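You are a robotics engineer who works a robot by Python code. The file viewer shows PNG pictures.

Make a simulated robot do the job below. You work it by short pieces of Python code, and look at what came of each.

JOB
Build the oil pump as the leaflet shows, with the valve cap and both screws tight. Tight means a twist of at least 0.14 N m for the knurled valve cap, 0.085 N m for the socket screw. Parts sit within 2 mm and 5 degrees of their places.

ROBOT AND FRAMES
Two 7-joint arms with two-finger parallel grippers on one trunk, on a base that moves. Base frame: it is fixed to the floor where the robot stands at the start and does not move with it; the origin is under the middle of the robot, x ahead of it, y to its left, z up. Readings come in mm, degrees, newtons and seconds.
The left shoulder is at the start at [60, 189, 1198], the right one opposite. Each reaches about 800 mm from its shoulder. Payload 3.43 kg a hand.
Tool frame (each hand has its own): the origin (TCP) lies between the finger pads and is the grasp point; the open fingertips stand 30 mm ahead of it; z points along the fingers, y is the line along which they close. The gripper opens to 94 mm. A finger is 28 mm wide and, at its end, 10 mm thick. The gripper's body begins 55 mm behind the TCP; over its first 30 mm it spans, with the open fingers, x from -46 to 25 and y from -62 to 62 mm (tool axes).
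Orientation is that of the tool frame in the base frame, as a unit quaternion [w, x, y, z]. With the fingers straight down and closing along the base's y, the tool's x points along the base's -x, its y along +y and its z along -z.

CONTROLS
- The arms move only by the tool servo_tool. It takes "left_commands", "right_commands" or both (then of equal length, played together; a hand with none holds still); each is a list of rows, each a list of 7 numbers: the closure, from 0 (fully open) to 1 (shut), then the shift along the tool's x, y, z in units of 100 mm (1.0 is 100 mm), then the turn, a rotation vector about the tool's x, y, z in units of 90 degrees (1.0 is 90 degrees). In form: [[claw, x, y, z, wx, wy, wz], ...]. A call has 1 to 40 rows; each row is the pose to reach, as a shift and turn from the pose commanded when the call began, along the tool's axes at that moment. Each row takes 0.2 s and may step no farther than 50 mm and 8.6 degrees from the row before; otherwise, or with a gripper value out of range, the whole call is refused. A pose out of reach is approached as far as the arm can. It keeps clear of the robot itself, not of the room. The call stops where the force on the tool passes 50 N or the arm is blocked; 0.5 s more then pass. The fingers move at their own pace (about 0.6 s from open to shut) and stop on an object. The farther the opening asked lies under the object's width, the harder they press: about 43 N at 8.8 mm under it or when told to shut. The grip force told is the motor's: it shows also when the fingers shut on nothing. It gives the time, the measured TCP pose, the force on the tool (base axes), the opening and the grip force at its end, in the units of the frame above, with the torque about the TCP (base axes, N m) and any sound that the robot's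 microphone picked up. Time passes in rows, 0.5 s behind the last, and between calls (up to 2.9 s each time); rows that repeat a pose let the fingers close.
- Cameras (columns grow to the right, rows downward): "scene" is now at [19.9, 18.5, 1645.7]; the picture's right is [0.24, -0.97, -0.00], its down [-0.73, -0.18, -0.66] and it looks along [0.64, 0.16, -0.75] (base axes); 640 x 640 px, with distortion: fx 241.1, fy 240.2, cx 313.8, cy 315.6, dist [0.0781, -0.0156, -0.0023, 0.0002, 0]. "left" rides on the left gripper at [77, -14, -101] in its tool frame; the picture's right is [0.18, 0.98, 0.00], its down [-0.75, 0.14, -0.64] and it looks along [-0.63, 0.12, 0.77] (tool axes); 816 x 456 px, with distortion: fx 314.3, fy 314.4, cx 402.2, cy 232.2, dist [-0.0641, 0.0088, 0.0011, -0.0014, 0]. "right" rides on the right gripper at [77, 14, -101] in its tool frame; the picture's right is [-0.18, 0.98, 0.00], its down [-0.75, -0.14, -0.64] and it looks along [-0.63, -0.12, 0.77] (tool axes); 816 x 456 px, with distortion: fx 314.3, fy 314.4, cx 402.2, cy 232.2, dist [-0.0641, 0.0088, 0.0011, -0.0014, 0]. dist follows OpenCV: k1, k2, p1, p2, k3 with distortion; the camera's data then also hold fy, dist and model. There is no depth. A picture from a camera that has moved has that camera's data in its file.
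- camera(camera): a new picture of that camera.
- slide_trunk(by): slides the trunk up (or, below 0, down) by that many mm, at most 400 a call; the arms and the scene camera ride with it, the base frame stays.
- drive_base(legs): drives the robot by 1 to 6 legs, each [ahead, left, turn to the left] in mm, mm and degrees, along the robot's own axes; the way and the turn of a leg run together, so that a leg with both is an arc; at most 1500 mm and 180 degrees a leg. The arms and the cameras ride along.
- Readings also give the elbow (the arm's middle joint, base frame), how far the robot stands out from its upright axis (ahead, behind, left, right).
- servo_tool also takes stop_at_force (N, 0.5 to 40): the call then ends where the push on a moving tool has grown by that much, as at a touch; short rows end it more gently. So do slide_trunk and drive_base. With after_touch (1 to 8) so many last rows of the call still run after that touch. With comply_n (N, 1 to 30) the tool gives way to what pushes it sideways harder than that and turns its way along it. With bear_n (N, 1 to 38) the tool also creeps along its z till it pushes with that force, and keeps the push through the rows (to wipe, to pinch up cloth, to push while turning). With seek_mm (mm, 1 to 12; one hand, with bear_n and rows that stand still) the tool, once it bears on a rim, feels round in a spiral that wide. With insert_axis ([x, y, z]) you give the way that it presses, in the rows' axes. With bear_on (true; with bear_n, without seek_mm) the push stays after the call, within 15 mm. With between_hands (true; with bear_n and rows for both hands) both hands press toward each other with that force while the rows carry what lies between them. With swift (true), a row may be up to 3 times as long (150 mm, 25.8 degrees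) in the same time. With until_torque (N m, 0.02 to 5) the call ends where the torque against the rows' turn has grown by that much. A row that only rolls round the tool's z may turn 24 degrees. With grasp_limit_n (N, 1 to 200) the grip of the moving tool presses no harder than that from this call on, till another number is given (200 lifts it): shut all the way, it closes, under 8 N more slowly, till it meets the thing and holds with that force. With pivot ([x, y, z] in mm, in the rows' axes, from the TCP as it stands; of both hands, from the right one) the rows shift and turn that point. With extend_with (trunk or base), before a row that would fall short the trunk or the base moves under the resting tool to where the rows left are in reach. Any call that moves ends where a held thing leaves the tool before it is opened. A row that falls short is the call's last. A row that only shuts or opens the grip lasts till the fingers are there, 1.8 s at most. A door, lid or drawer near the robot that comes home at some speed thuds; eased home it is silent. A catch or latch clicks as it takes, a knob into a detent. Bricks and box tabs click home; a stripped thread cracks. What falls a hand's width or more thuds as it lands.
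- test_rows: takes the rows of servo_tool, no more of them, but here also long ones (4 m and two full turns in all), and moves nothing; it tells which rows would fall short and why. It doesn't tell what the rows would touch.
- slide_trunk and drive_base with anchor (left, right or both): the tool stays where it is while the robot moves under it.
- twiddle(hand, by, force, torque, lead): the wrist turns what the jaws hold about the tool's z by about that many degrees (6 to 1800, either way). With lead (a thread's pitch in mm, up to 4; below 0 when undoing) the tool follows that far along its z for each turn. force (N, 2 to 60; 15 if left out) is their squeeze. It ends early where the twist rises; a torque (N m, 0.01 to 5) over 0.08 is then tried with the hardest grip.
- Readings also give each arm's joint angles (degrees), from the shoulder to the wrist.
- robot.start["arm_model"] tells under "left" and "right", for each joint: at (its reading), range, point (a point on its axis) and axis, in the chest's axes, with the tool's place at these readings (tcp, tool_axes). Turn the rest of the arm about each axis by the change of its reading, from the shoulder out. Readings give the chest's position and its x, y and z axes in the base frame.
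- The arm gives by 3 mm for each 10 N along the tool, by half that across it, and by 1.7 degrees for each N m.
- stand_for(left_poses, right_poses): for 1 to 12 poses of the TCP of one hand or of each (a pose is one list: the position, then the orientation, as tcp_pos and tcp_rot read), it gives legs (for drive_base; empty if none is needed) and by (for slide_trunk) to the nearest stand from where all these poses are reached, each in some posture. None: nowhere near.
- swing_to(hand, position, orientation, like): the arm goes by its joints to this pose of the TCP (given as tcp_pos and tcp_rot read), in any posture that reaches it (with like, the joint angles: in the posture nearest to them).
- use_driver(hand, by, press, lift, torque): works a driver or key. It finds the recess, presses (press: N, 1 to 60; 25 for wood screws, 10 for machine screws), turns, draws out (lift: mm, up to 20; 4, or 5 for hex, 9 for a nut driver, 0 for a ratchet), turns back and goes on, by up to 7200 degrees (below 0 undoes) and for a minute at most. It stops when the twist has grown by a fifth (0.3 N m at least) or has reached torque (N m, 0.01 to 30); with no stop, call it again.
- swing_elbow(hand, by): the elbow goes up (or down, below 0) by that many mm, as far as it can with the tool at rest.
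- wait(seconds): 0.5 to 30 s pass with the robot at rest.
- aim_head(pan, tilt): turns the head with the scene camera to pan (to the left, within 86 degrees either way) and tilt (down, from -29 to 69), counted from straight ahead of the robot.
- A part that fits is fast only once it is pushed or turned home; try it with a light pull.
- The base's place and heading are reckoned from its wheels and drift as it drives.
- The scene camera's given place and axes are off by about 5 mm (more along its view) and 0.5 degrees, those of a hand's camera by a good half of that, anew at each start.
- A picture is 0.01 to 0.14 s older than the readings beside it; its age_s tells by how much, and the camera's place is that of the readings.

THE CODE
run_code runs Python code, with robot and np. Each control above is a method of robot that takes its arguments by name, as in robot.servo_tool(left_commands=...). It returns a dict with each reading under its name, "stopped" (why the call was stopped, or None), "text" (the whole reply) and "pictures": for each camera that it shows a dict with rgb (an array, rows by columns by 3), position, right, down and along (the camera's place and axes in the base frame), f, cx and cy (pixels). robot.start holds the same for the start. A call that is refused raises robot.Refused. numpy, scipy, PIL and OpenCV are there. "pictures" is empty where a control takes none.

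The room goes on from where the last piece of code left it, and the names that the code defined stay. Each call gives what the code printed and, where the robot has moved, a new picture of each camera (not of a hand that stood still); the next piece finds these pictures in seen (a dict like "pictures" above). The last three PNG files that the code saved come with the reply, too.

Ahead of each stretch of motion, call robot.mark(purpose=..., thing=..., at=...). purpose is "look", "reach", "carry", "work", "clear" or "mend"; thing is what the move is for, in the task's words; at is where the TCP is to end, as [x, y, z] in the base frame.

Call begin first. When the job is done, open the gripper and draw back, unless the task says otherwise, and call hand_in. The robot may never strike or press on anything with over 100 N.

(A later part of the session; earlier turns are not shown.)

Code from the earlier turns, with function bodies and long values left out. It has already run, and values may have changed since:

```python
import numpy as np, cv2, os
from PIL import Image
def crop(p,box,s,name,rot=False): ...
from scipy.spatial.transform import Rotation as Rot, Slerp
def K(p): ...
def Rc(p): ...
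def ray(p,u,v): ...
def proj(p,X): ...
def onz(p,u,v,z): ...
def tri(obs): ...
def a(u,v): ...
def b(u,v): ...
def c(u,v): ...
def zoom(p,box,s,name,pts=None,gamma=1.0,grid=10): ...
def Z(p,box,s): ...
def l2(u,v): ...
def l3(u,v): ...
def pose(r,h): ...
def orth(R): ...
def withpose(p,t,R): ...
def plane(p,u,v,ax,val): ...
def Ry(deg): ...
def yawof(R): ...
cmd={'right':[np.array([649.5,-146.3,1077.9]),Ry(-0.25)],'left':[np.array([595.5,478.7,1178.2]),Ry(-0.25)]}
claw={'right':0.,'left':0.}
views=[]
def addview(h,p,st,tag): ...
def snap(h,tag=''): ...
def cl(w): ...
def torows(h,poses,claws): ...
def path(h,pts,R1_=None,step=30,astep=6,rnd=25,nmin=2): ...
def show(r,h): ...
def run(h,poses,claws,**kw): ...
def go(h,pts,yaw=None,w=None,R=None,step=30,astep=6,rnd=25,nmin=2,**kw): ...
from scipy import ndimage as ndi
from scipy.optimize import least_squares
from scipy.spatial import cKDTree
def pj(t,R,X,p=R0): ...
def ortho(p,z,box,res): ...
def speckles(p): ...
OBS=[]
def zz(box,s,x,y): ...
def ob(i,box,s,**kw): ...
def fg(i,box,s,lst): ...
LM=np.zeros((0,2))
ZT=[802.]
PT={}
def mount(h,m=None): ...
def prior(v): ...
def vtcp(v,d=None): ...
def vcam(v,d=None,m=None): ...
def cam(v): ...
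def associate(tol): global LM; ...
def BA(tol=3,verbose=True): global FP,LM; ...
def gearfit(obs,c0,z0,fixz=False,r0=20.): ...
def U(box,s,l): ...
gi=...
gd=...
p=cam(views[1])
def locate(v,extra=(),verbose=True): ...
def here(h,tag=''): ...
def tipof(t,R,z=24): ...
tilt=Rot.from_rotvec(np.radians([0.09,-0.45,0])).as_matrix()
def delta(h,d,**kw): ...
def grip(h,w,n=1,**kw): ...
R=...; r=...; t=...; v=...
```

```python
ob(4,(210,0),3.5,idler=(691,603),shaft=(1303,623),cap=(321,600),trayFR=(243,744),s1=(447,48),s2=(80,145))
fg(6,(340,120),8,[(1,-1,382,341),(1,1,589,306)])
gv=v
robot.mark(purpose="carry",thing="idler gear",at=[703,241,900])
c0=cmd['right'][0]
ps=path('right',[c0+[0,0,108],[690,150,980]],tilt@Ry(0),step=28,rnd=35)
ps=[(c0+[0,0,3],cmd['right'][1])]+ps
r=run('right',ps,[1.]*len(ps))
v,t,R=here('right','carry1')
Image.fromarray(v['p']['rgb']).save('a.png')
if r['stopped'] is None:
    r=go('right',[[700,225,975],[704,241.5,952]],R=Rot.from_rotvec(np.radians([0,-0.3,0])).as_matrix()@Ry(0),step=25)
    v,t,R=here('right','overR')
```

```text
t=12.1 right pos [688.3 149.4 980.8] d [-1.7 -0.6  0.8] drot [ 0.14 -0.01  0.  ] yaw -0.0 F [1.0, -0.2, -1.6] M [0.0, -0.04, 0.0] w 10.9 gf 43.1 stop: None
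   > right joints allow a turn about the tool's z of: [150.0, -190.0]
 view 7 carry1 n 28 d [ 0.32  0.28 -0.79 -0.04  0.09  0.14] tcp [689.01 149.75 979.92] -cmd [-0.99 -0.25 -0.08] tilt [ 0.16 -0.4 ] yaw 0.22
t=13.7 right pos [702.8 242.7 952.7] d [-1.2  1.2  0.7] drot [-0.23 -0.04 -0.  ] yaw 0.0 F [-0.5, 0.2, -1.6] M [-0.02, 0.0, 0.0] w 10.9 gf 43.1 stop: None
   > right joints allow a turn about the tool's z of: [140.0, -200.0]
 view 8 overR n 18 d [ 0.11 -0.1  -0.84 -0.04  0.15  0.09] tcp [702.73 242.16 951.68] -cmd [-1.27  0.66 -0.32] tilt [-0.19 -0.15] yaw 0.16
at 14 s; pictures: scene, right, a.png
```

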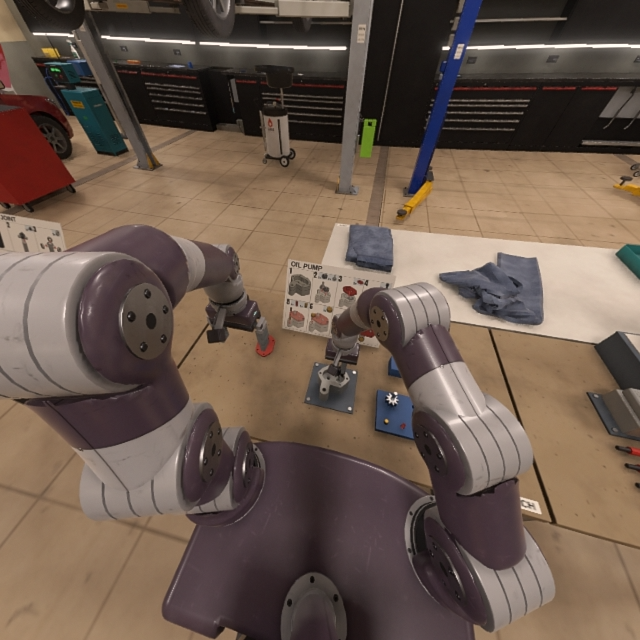

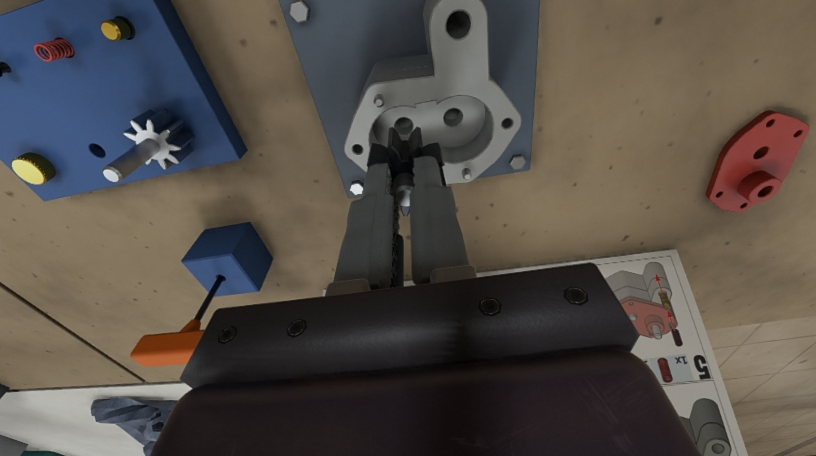

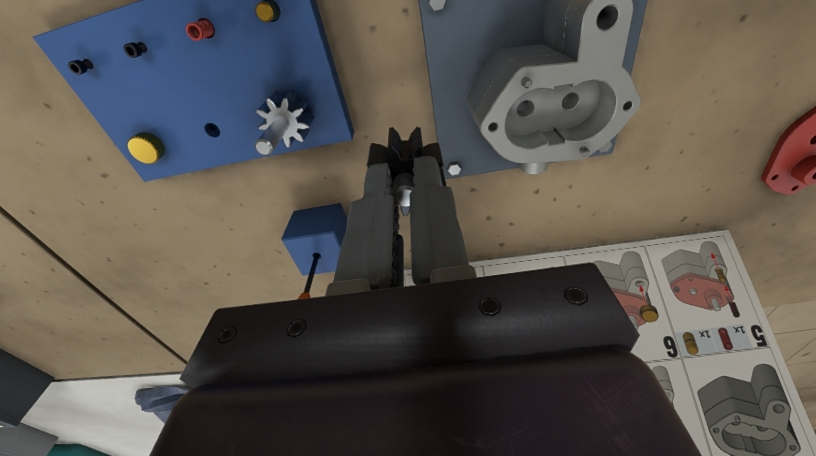

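```python
zoom(views[7]['p'],(440,0,660,185),6,'a.png')
zoom(views[8]['p'],(330,0,540,205),6,'b.png')
zoom(views[7]['p'],(30,0,360,190),4.5,'c.png',gamma=0.7)
```

```text
at 14 s; pictures: a.png, b.png, c.png
```

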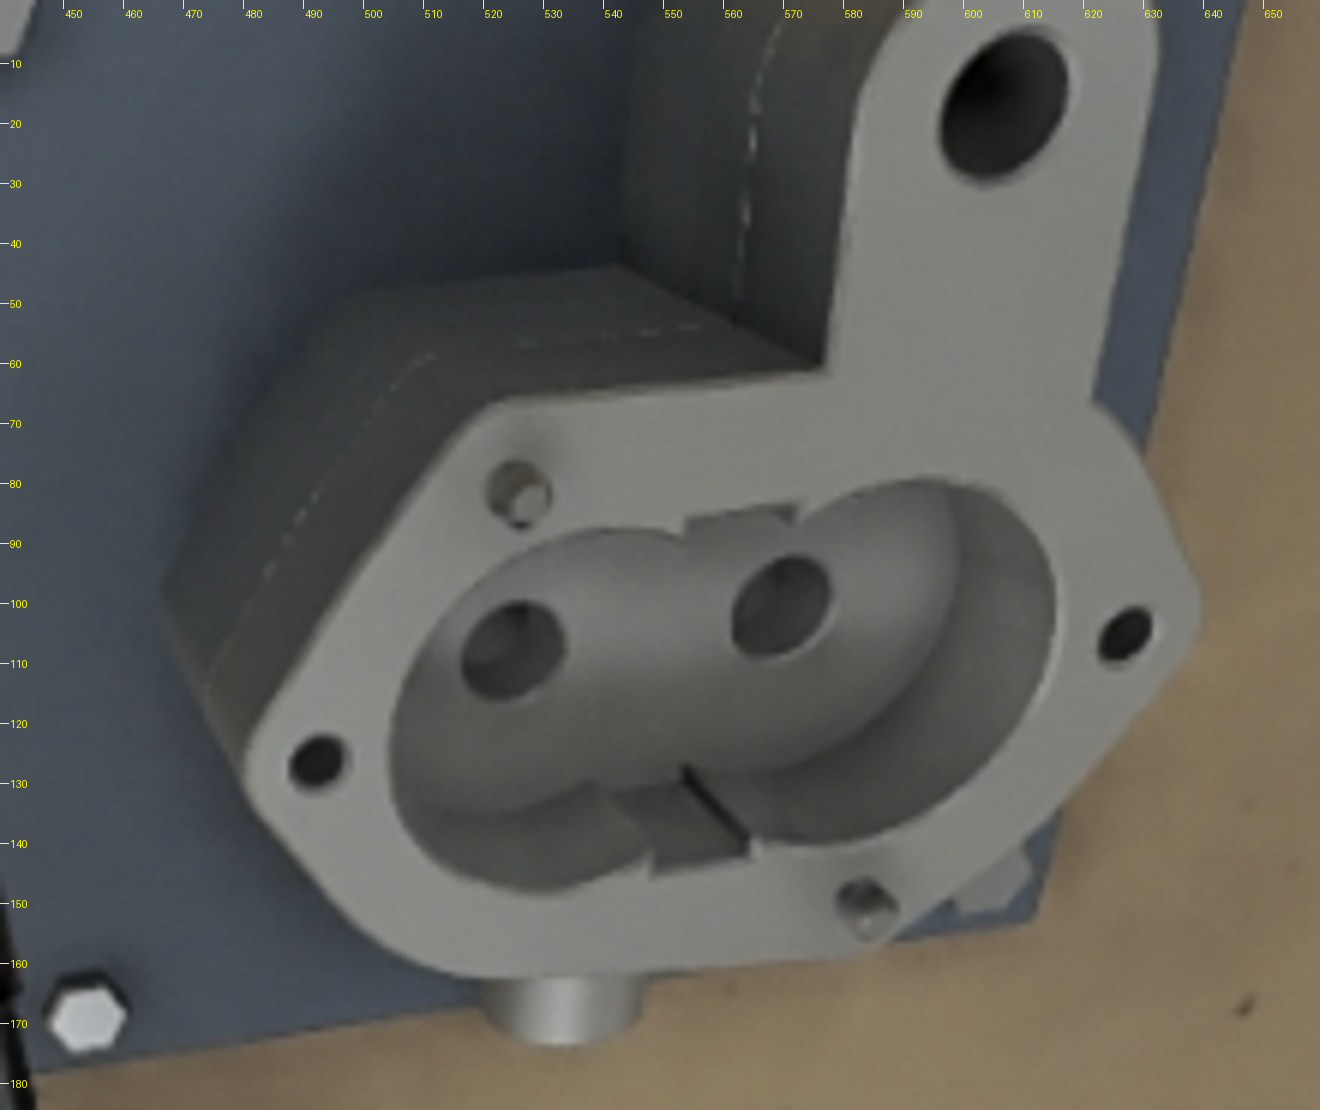

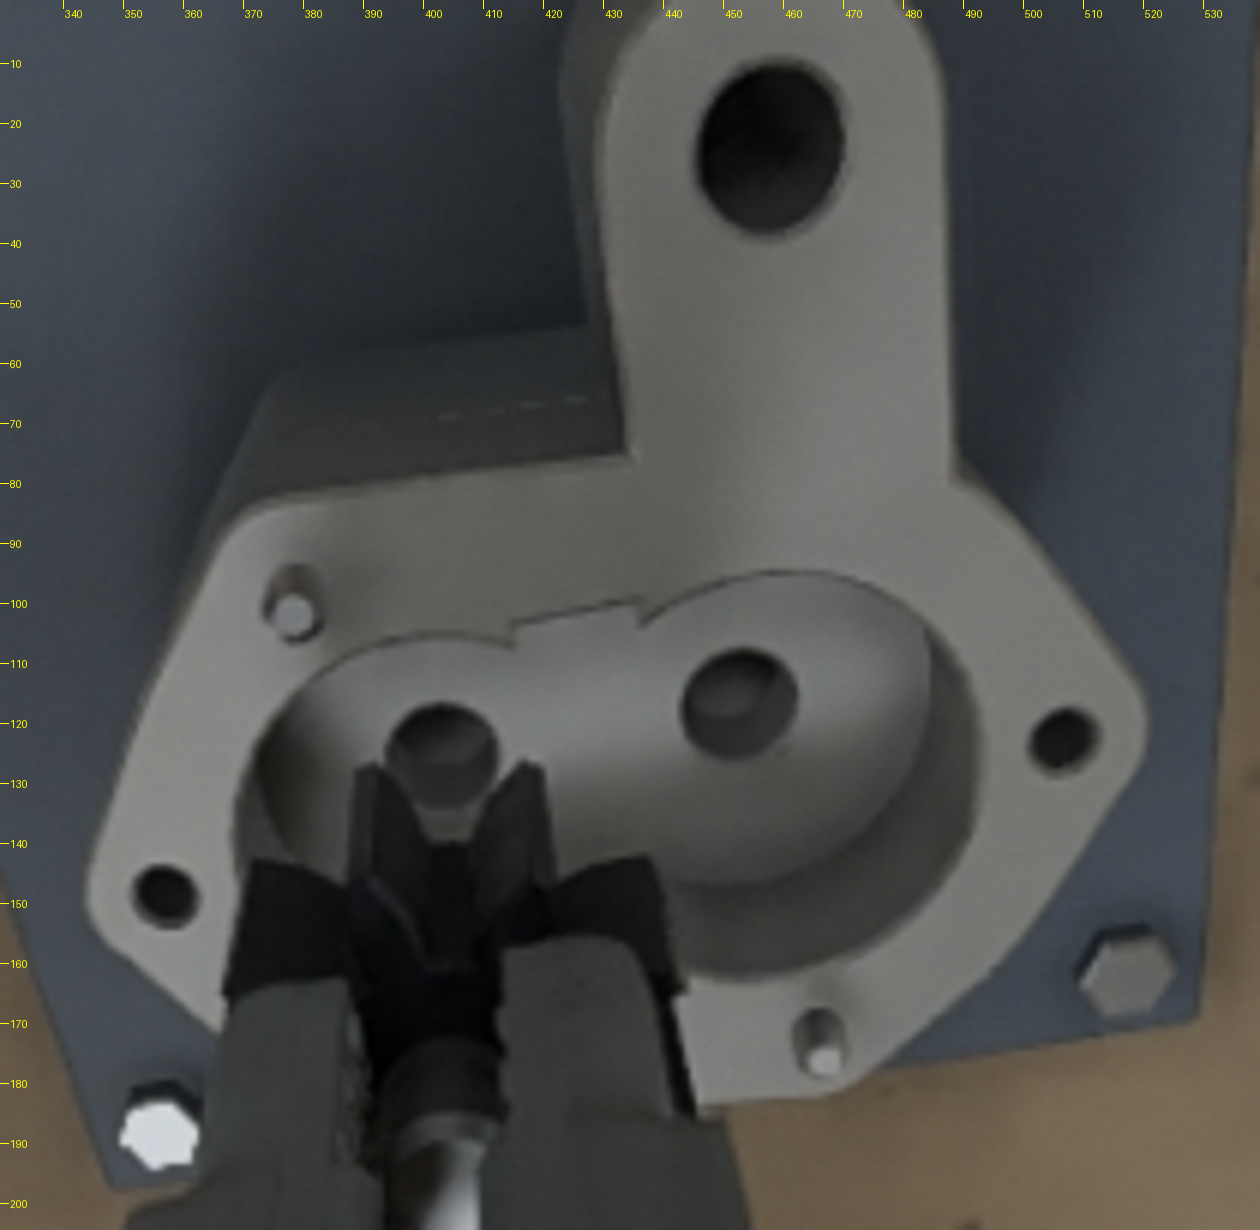

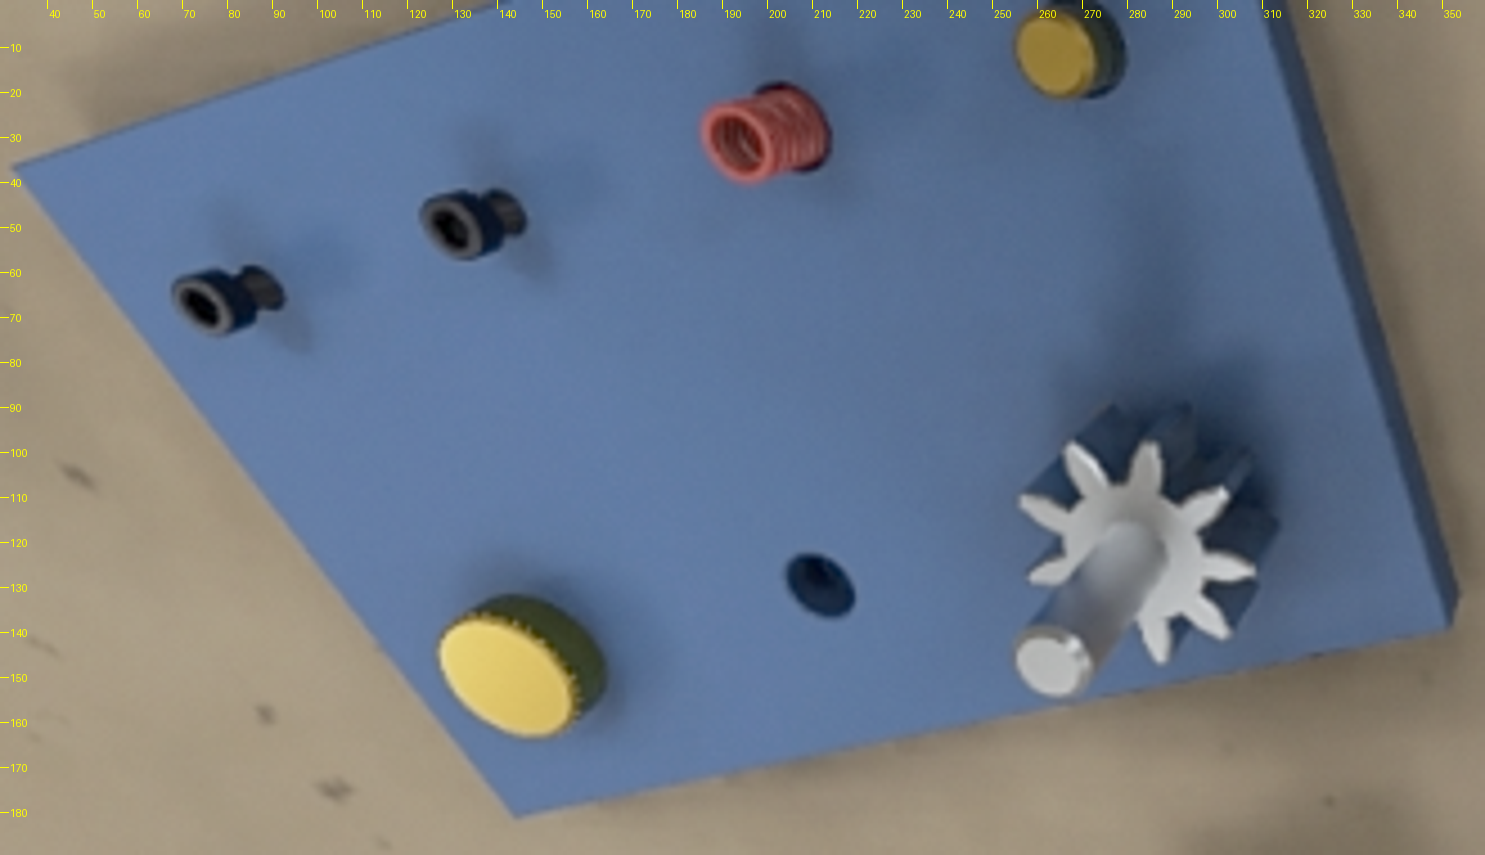

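```python
vl=snap('left','L2')
zoom(vl['p'],(100,40,280,200),7,'a.png',gamma=0.7)
crop(views[7]['p'],(600,225,816,456),5,'b.png',True)
zoom(views[8]['p'],(0,0,260,210),5,'c.png',gamma=0.7)
```

```text
at 14 s; pictures: a.png, b.png, c.png
```

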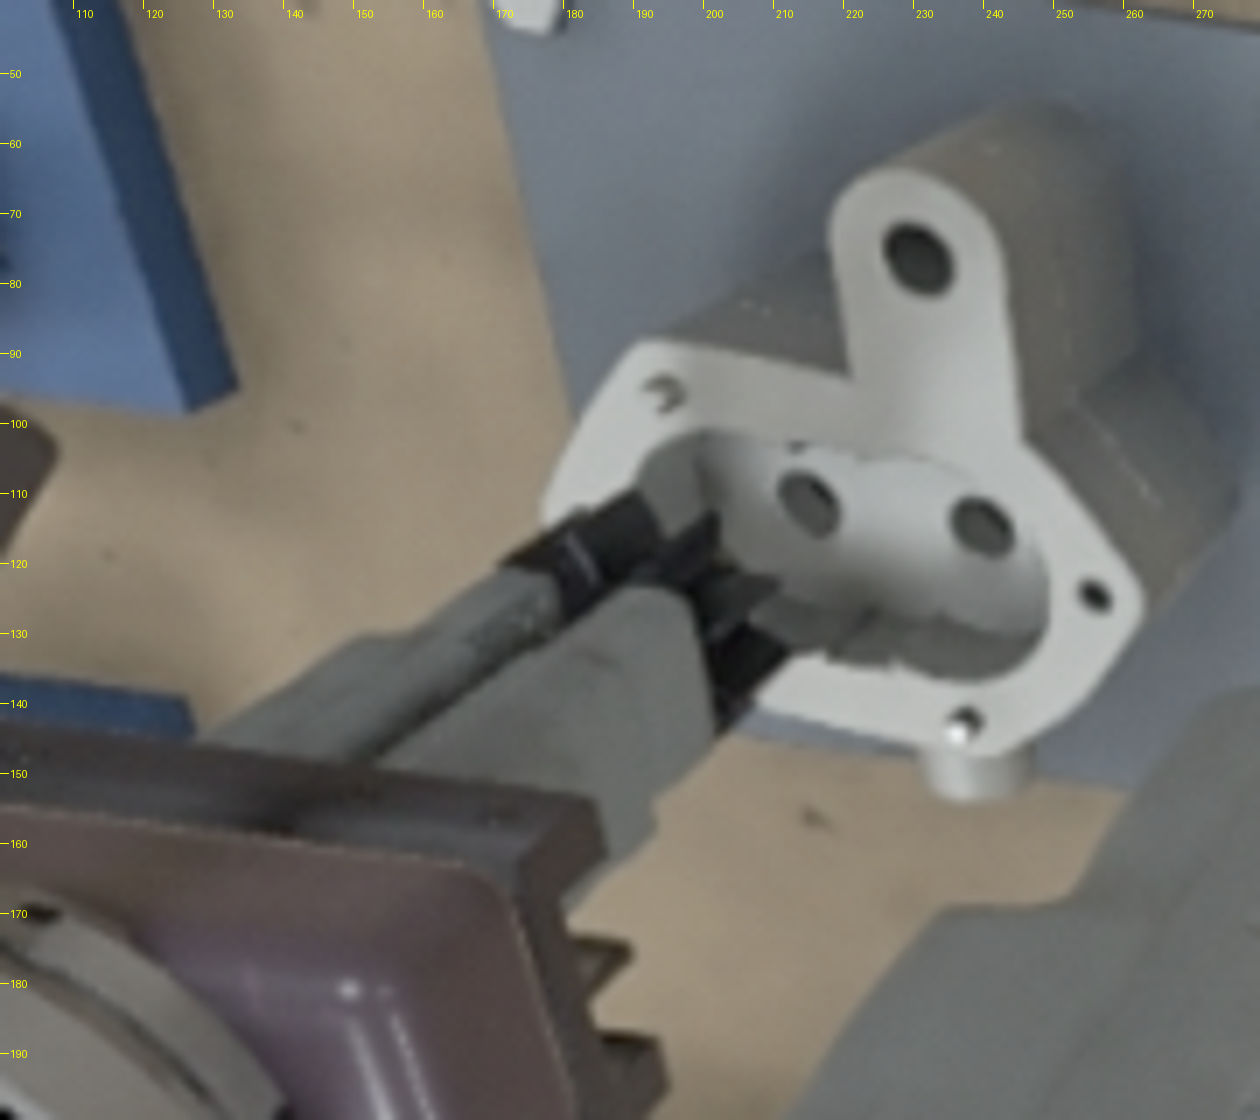

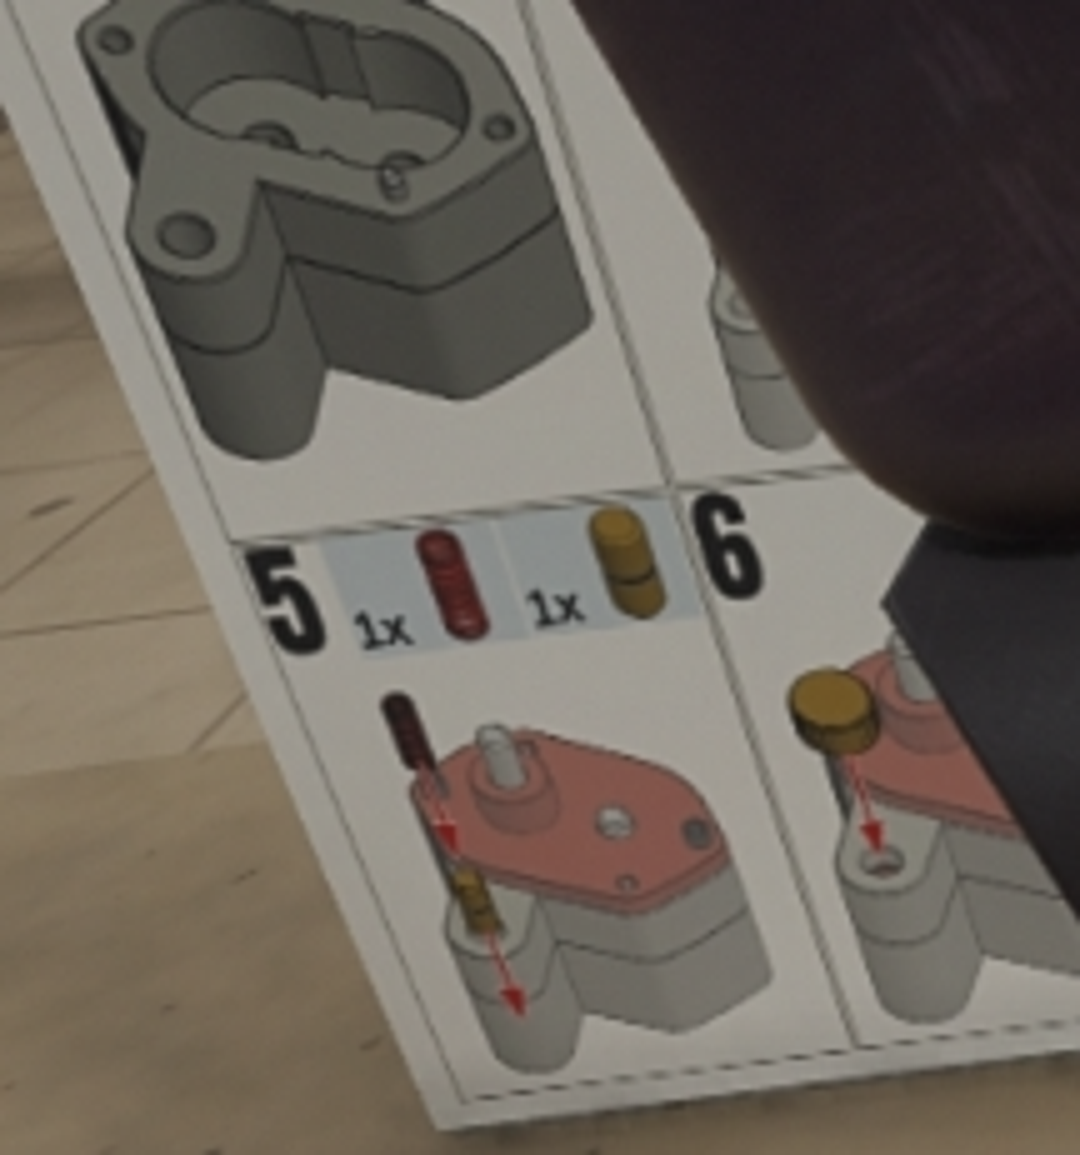

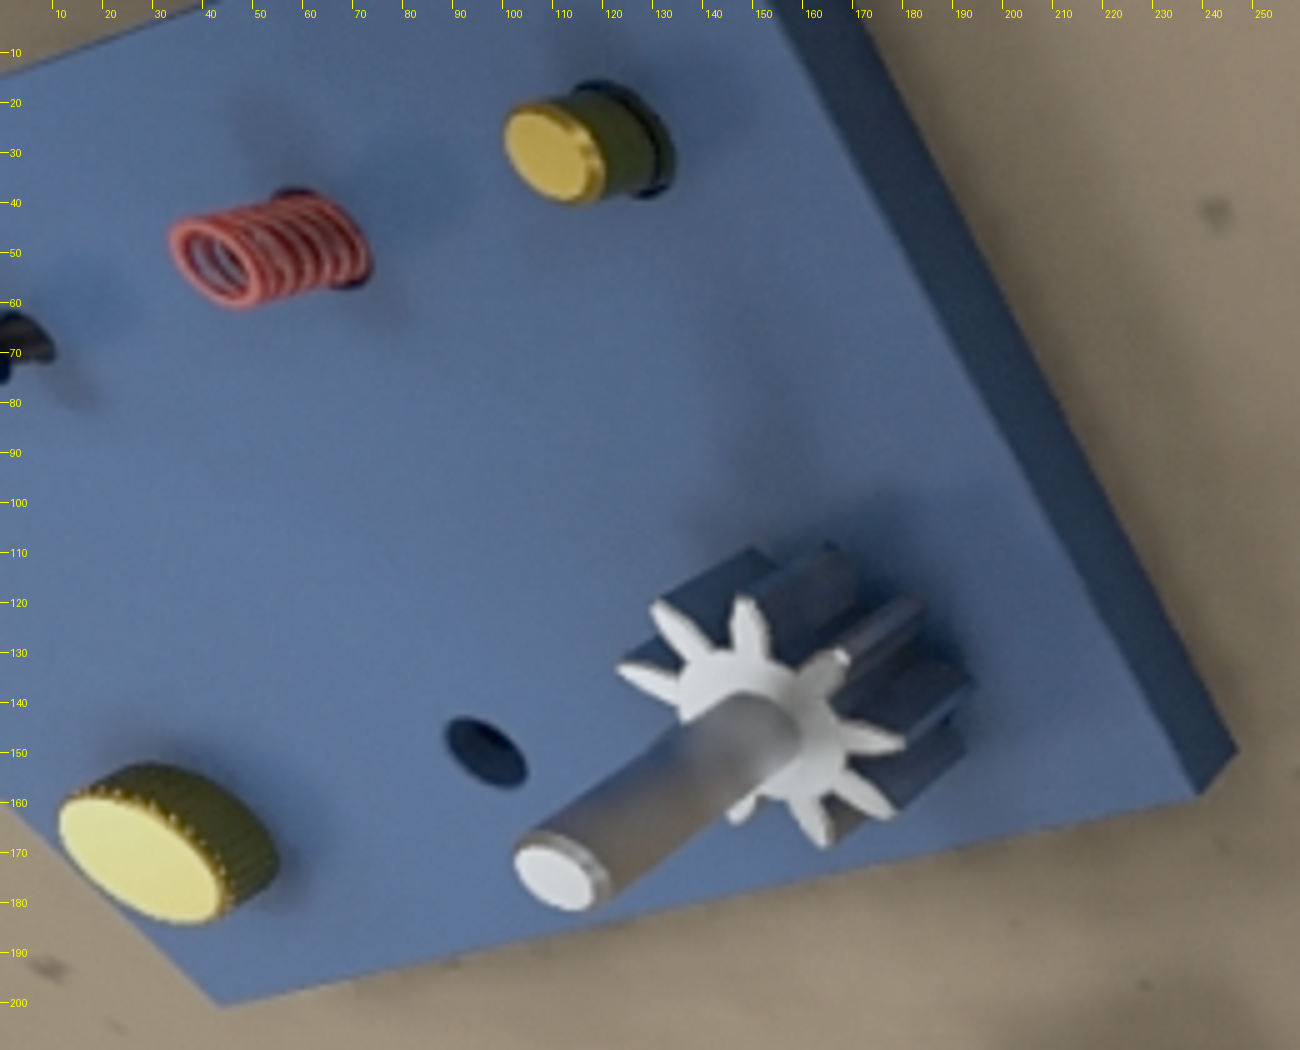

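```python
ob(7,(440,0),6,holeR=(317,762),holeL=(1125,633),boreR=(514,651),boreL=(782,607),valve=(1004,106),boltFR=(87,1018),dNtop=(528,505))
ob(8,(330,0),6,holeR=(166,896),holeL=(1063,740),boreR=(442,756),boreL=(739,704),valve=(770,149),boltFR=(159,1133),dNtop=(293,612),dFtop=(824,1059))
ob(1,(160,20),8,holeL=(776,841),valve=(573,457),boreR=(449,735),dNtop=(270,616),dFtop=(617,998))
ob(9,(100,40),7,holeL=(1095,596),valve=(918,260),boreR=(809,504),boreL=(983,527),dFtop=(957,733))
ob(7,(30,0),4.5,s2=(202,305),s1=(451,227),spring=(739,143),plunger=(1055,55),cap=(506,679),shaft=(1050,666),trayFR=(515,819),trayhole=(820,585),trayFL=(1451,628))
ob(8,(0,0),5,spring=(215,264),plunger=(549,155),cap=(140,860),shaft=(555,877),trayFR=(219,1008),trayhole=(486,753),trayFL=(1200,795))
ob(4,(210,0),3.5,trayFL=(1359,557))
OBS.append((1,'plunger')+l2(972,831)[1:])
import time; t_=time.time(); BA(2.5); print(time.time()-t_)
def circ(p,c,r0,z,sign=1,span=1.5,arc=(0,360),ch=None):
    """edge fit of a circle lying at height z; sign=+1: brighter outside"""
    g=p['rgb'].astype(np.float32); g=g.mean(2) if ch is None else g@np.array(ch,np.float32); c=np.array(c[:2],float)
    for it in range(2):
        pts=[]; rs=np.arange(r0-span,r0+span,0.05)
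        for a_ in np.radians(np.arange(arc[0],arc[1],5)):
            W=np.c_[c[0]+rs*np.cos(a_),c[1]+rs*np.sin(a_),np.full(len(rs),z)]; uv=pj(p['position'],Rc(p),W)
            pr=ndi.map_coordinates(g,[uv[:,1],uv[:,0]],order=1,mode='nearest'); d=sign*ndi.gaussian_filter1d(pr,5,order=1,mode='nearest'); pts.append(W[d.argmax(),:2])
        pts=np.array(pts); s=least_squares(lambda x:np.linalg.norm(pts-x[:2],axis=1)-x[2],[*c,r0],loss='soft_l1',f_scale=.1); c,r0=s.x[:2],s.x[2]
    return np.r_[s.x,np.median(abs(s.fun))]
ZH=np.mean([PT[n][2] for n in('holeR','holeL','valve')])
for i in (7,8):
    p=cam(views[i]); print(i,'valve',circ(p,PT['valve'],6.5,ZH),'holeL',circ(p,PT['holeL'],3.2,ZH),'boreL',circ(p,PT['boreL'],6.5,PT['boreL'][2]),'pocketL',circ(p,PT['boreL'],21.5,ZH,arc=(0,130)))
print('pocketR',circ(cam(views[7]),PT['boreR'],21.5,ZH,arc=(190,360)),'shaft',circ(cam(views[4]),PT['idler'],5,PT['idler'][2],-1),'trayhole',circ(cam(views[7]),PT['trayhole'],6.5,PT['trayhole'][2]))
t,R=vtcp(gv); held=R.T@(np.r_[PT['idler'][:2],817]-t); print('gear bottom in tool',held)
t,R=vtcp(views[8]); print('now',t+R@held)
```

```text
cost 161 n 676 lm 94 table 799.15 0.55 FP [13.55  0.65 29.96] fing rms [0.16 0.62]
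mR [-0.99 -0.39 -3.45  0.05 -0.    0.01] [0.15 0.26 0.47 0.06 0.05 0.05]
mL [-0.89 -2.13  5.95  0.03  0.2   0.26] [0.25 0.33 0.41 0.1  0.09 0.07]
4 in3 d [ 0.44 -0.05 -0.09  0.03  0.1   0.01] tcp [682.41 -23.35 894.12] -cmd [-1.09 -1.35  1.12] [ 0.04  0.37 -0.34] n 38 med e 0.09
5 atidler d [ 0.03  0.13  0.21  0.01 -0.08  0.05] tcp [680.96 -21.62 872.17] -cmd [-1.84 -0.72  2.17] [0.02 0.41 0.15] n 29 med e 0.08
6 gripidler d [-0.06  0.36 -0.01 -0.03 -0.    0.05] tcp [681.54 -21.99 871.96] -cmd [-1.26 -1.09  1.96] [0.12 0.   0.18] n 28 med e 0.07
7 carry1 d [ 0.01 -0.05 -0.37 -0.03  0.02  0.08] tcp [688.7  149.43 980.33] -cmd [-1.3  -0.57  0.33] [ 0.08 -0.02  0.16] n 63 med e 0.09
8 overR d [-0.23 -0.3  -0.58 -0.05  0.01  0.01] tcp [702.39 241.96 951.94] -cmd [-1.61  0.46 -0.06] [-0.2   0.02  0.07] n 52 med e 0.13
9 L2 d [-0.07  0.19 -0.02  0.01  0.    0.04] tcp [ 595.01  479.51 1178.15] -cmd [-0.49  0.81 -0.05] [ 0.04  0.13 -0.09] n 47 med e 0.04
boltFR [764.94 185.72 811.63] [0.42 0.25 0.62]
boltNR [625.94 185.56 811.5 ] [0.37 0.32 0.66]
boreL [702.6  274.75 844.96] [0.38 0.25 0.58]
boreR [702.65 240.89 844.86] [0.39 0.24 0.7 ]
cap [681.28 -86.6  829.81] [0.34 0.29 0.6 ]
dFtop [731.71 277.78 875.23] [0.51 0.27 0.8 ]
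dNtop [674.85 231.73 875.04] [0.37 0.23 0.69]
holeL [702.68 304.79 868.34] [0.39 0.26 0.63]
holeR [703.01 210.75 868.39] [0.35 0.22 0.56]
idler [681.64 -22.13 852.91] [0.35 0.21 0.63]
plunger [608.32  67.43 829.72] [0.31 0.25 0.6 ]
s1 [608.51 -40.   830.59] [0.3  0.23 0.65]
s2 [608.59 -91.75 830.79] [0.31 0.28 0.64]
shaft [681.28  52.61 884.17] [0.31 0.19 0.54]
spring [608.42  15.64 833.57] [0.3  0.22 0.58]
trayFL [714.9   98.01 816.37] [0.36 0.22 0.6 ]
trayFR [ 715.46 -121.42  816.87] [0.38 0.33 0.61]
trayhole [681.36 -22.16 816.46] [0.43 0.89 1.08]
valve [645.77 279.67 868.36] [0.34 0.24 0.62]
0.2807772159576416
7 valve [645.93 279.65   6.28   0.06] holeL [702.73 304.75   3.07   0.1 ] boreL [702.54 274.45   6.21   0.1 ] pocketL [702.81 274.92  21.3    0.09]
8 valve [645.86 279.75   6.31   0.05] holeL [702.75 304.94   3.27   0.12] boreL [702.63 274.76   6.47   0.1 ] pocketL [703.41 276.14  20.94   0.27]
pocketR [702.95 240.83  21.91   0.12] shaft [681.92 -22.17   4.7    0.05] trayhole [681.49 -22.07   6.6    0.11]
gear bottom in tool [ 0.33 -0.33 54.96]
now [702.32 241.43 896.98]
at 14 s; pictures: none, as the robot has not moved
```

```python
held=np.array([0.25,-0.1,55.]); BR=np.array([702.75,240.85]); BL=np.array([702.65,274.75])
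t,R=vtcp(views[8]); e=BR-(t+R@held)[:2]
def settle(h,d,R=None,step=12,w=None,**kw):
    ps=path(h,[cmd[h][0]+np.array(d,float)],R,step); ps.append(ps[-1]); c1=claw[h] if w is None else cl(w); return run(h,ps,[c1]*len(ps),**kw)
r=settle('right',[e[0],e[1],-26])
v,t,R=here('right','rimR'); print('gear',t+R@held,'err',BR-(t+R@held)[:2])
zoom(v['p'],(330,100,480,230),8,'b.png',gamma=0.7)
```

```text
t=15.5 right pos [703.6 240.4 927. ] d [-0.74 -0.28  1.  ] drot [-0.23 -0.04 -0.  ] yaw 0.0 F [0.5, -0.2, -2.6] M [-0.03, 0.01, 0.02] w 10.9 gf 42.9 stop: None
   > right joints allow a turn about the tool's z of: [140.0, -200.0]
 view 10 rimR n 34 d [-0.35  0.26 -0.55  0.04  0.01  0.04] tcp [702.68 239.77 926.08] -cmd [-1.66 -0.92  0.08] tilt [-0.16 -0.3 ] yaw 0.10
gear [702.72 239.51 871.08] err [0.03 1.34]
at 15 s; pictures: scene, right, b.png
```

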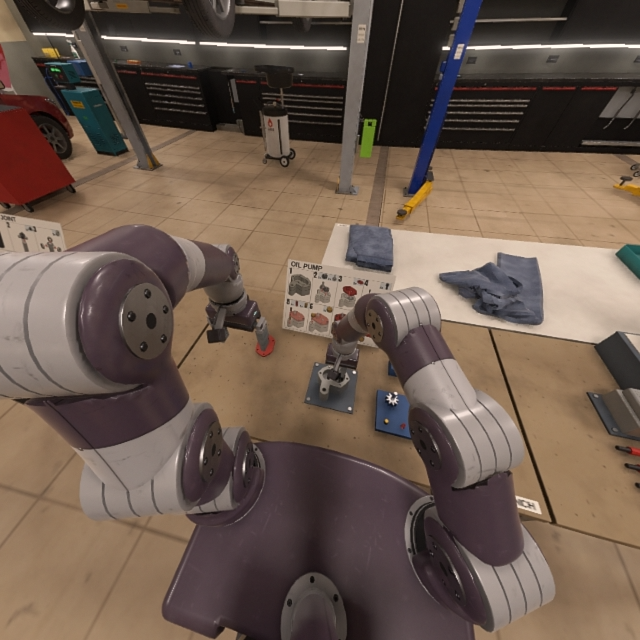

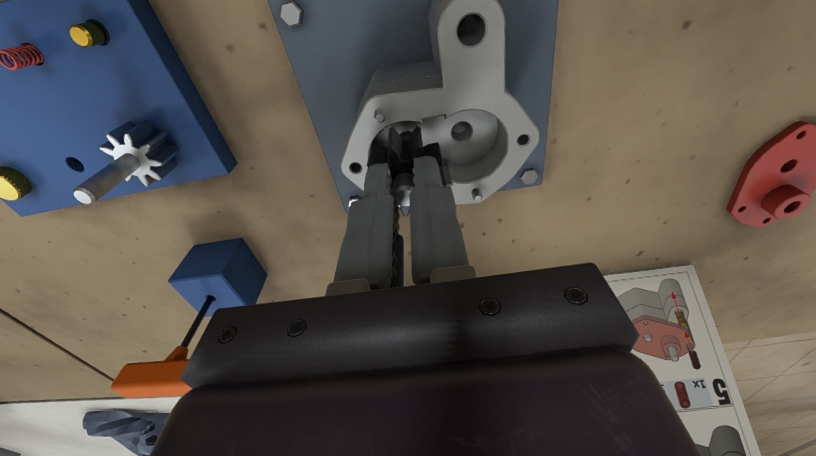

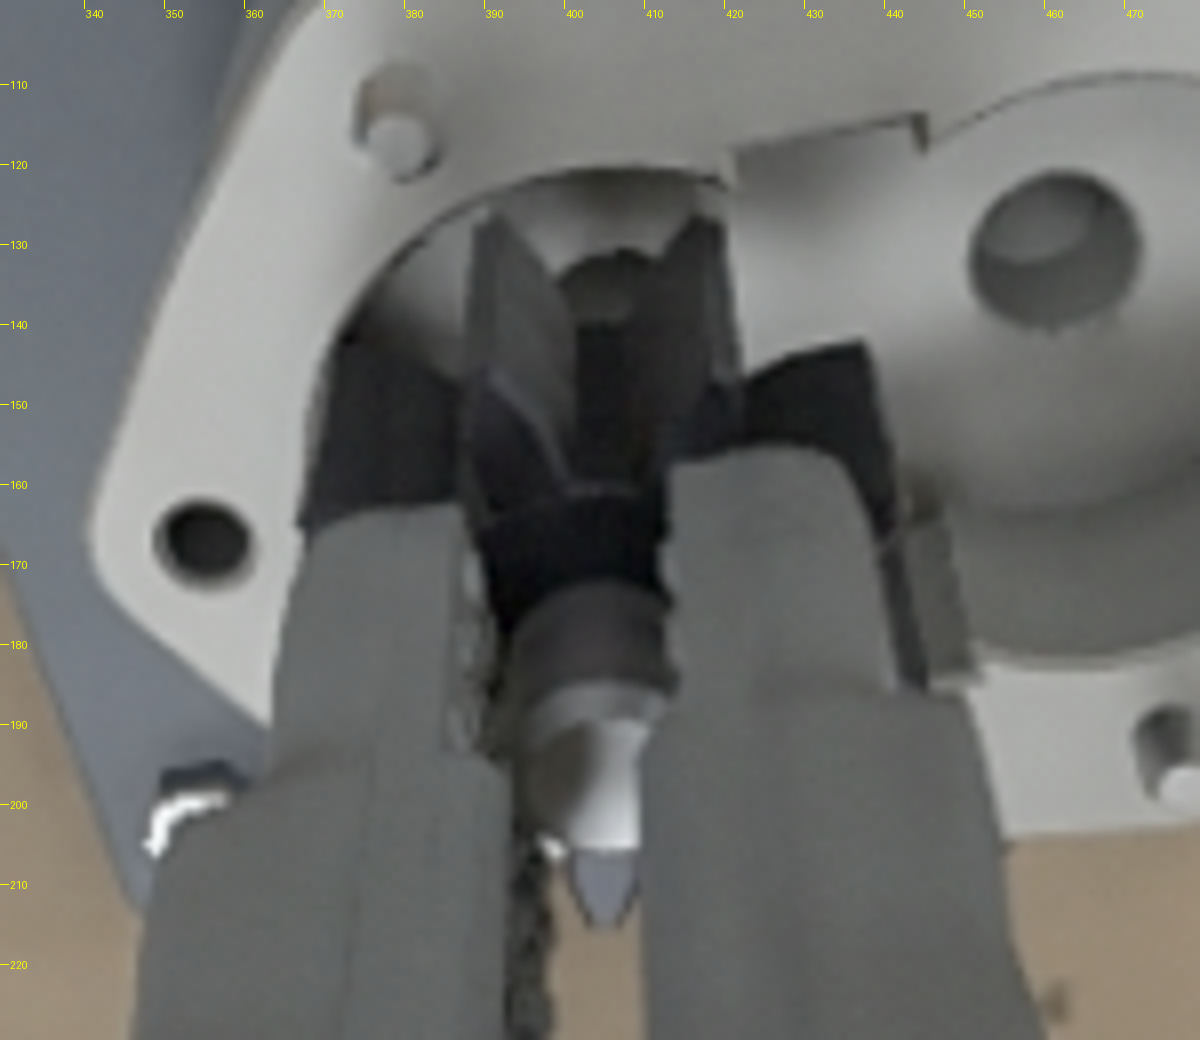

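```python
def steps(h,ds,R=None,w=None,**kw):
    c0,Ra=cmd[h]; ps=[(c0+np.array(d,float),Ra if R is None else R) for d in ds]; c1=claw[h] if w is None else cl(w)
    return run(h,ps,[c1]*len(ps),**kw)
off=t-cmd['right'][0]
r=steps('right',[[0,1.2,-z] for z in (0.5,1.5,3,4.5,6.5,8.5,10.5,12.5,14.5,17,19.5,22,24,25.5,26.5,27.2)],stop_at_force=6)
v,t,R=here('right','inR'); print('gear',t+R@held,'err',BR-(t+R@held)[:2])
zoom(v['p'],(330,100,480,230),8,'b.png',gamma=0.7)
```

```text
t=19.1 right pos [703.8 241.2 898.7] d [-0.54 -0.68 -0.1 ] drot [-0.   -0.04 -0.  ] yaw 0.0 F [0.2, 0.9, -0.9] M [0.14, -0.04, -0.01] w 10.9 gf 42.9 stop: None
   > right joints allow a turn about the tool's z of: [140.0, -200.0]
 view 11 inR n 30 d [-0.49 -0.09  0.27 -0.09  0.09  0.01] tcp [703.03 240.81 900.16] -cmd [-1.31 -1.08  1.36] tilt [-0.05 -0.27] yaw 0.10
gear [703.04 240.66 845.16] err [-0.29  0.19]
at 19 s; pictures: scene, right, b.png
```

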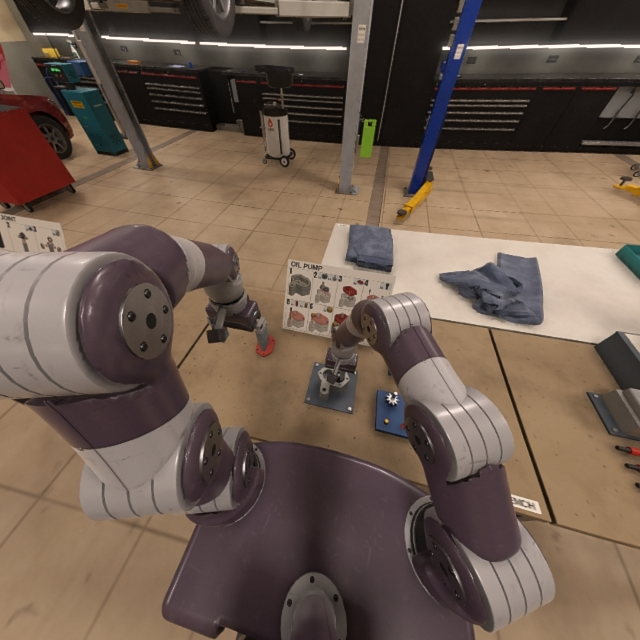

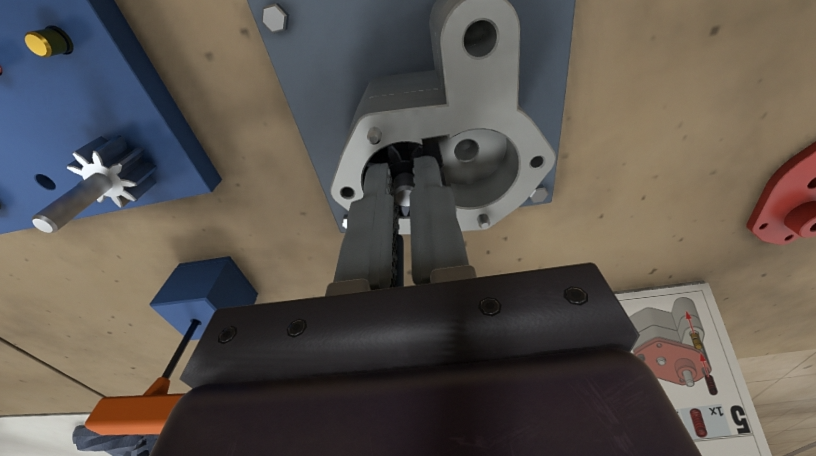

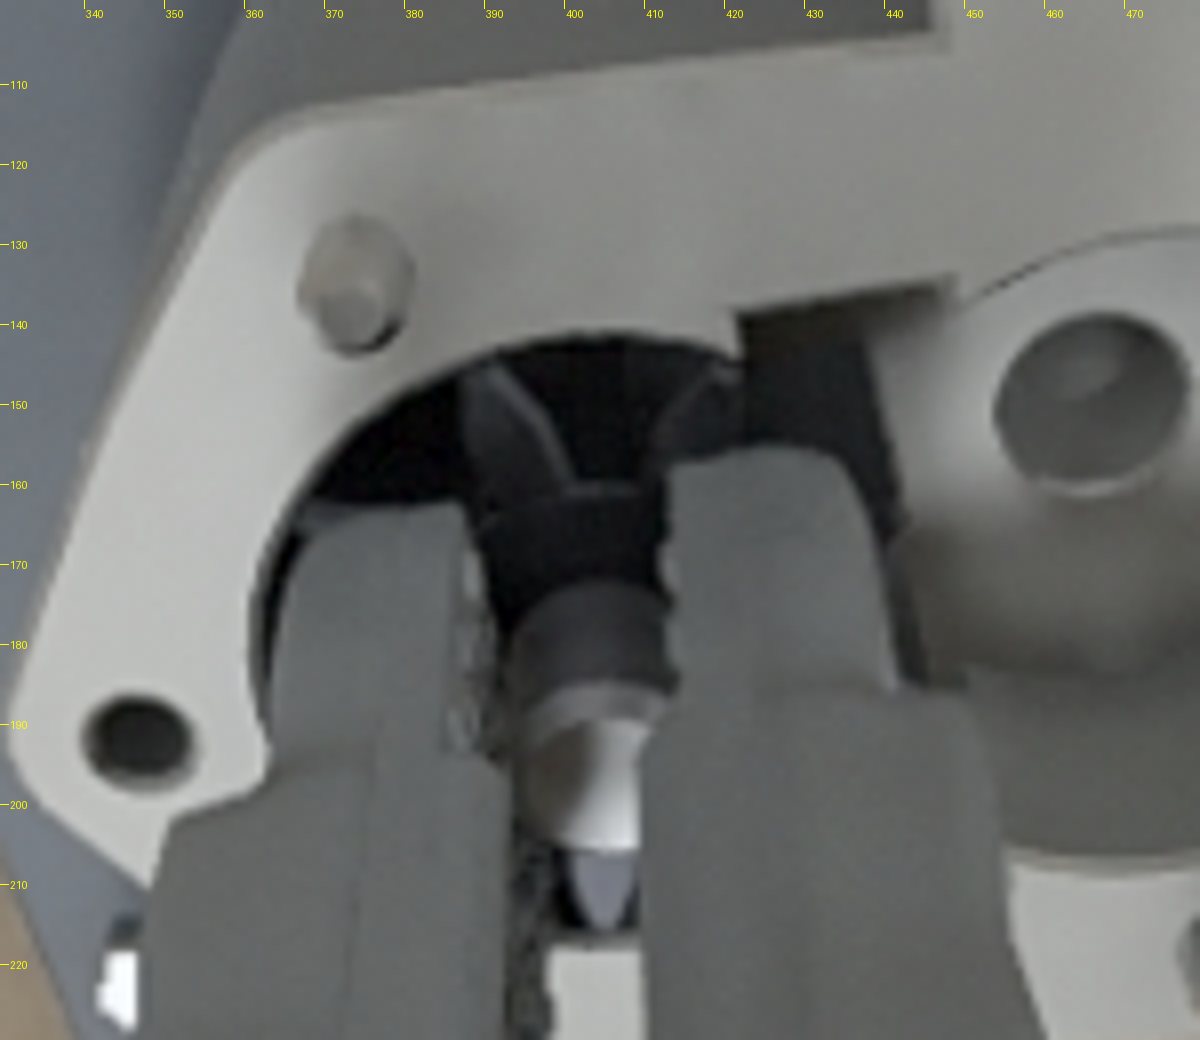

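```python
r=steps('right',[[0,0,-1],[0,0,-2.0],[0,0,-2.0]])
v,t,R=here('right','homeR')
robot.mark(purpose="clear",thing="idler gear",at=[703,235,945])
r=grip('right',26)
c0=cmd['right'][0]
robot.mark(purpose="reach",thing="drive gear",at=[681,53,890])
r=go('right',[c0+[0,0,52],[695,180,950]],step=28,w=26)
v,t,R=here('right','leaveR')
zoom(v['p'],(420,40,640,210),6,'a.png',gamma=0.7)
Rt=Rot.from_rotvec(np.radians([0,-0.1,0])).as_matrix()
r=go('right',[[683,53.5,950],[682.6,53.5,922]],R=Rt@Ry(0),step=28,w=30)
v,t,R=here('right','overshaft'); print(tipof(t,R),PT['shaft'])
```

```text
t=19.8 right pos [703.7 241.2 898.7] d [-0.64 -0.68  1.9 ] drot [-0.   -0.16  0.11] yaw 0.1 F [-0.6, 0.4, 4.0] M [0.07, 0.0, 0.02] w 10.9 gf 43.3 stop: None
   > right joints allow a turn about the tool's z of: [140.0, -200.0]
 view 12 homeR n 32 d [-0.66 -0.14  0.22 -0.04  0.07 -0.06] tcp [702.83 240.82 900.15] -cmd [-1.52 -1.06  3.35] tilt [ 0.01 -0.34] yaw 0.11
t=21.2 right pos [703.3 241.3 900.5] d [-1.04 -0.58  3.7 ] drot [-0.    0.07 -0.  ] yaw 0.0 F [-0.4, 0.8, -0.9] M [0.03, 0.04, -0.01] w 26.0 gf 0.1 stop: None
   > right joints allow a turn about the tool's z of: [140.0, -200.0]
t=22.6 right pos [693.5 178.9 951.8] d [-1.5 -1.1  1.8] drot [0.11 0.07 0.11] yaw 0.1 F [-0.3, -0.4, -0.2] M [-0.03, 0.0, -0.01] w 26.0 gf 0.0 stop: None
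   > right joints allow a turn about the tool's z of: [150.0, -190.0]
 view 13 leaveR n 40 d [ 0.41  0.2  -0.31  0.    0.    0.03] tcp [693.24 178.26 951.34] -cmd [-1.76 -1.74  1.34] tilt [ 0.14 -0.24] yaw 0.15
t=24.5 right pos [680.7  52.5 920.9] d [-1.9 -1.  -1.1] drot [-0.   -0.01  0.11] yaw 0.1 F [-0.3, 0.2, 0.1] M [-0.03, -0.03, -0.01] w 30.0 gf 0.0 stop: None
   > right joints allow a turn about the tool's z of: [160.0, -170.0]
 view 14 overshaft n 28 d [ 0.34  0.06  0.37  0.04  0.01 -0.01] tcp [680.14  52.27 921.73] -cmd [-2.46 -1.23 -0.27] tilt [ 0.05 -0.09] yaw 0.14
[680.18  52.29 897.73] [681.28  52.61 884.17]
at 24 s; pictures: scene, right, a.png
```

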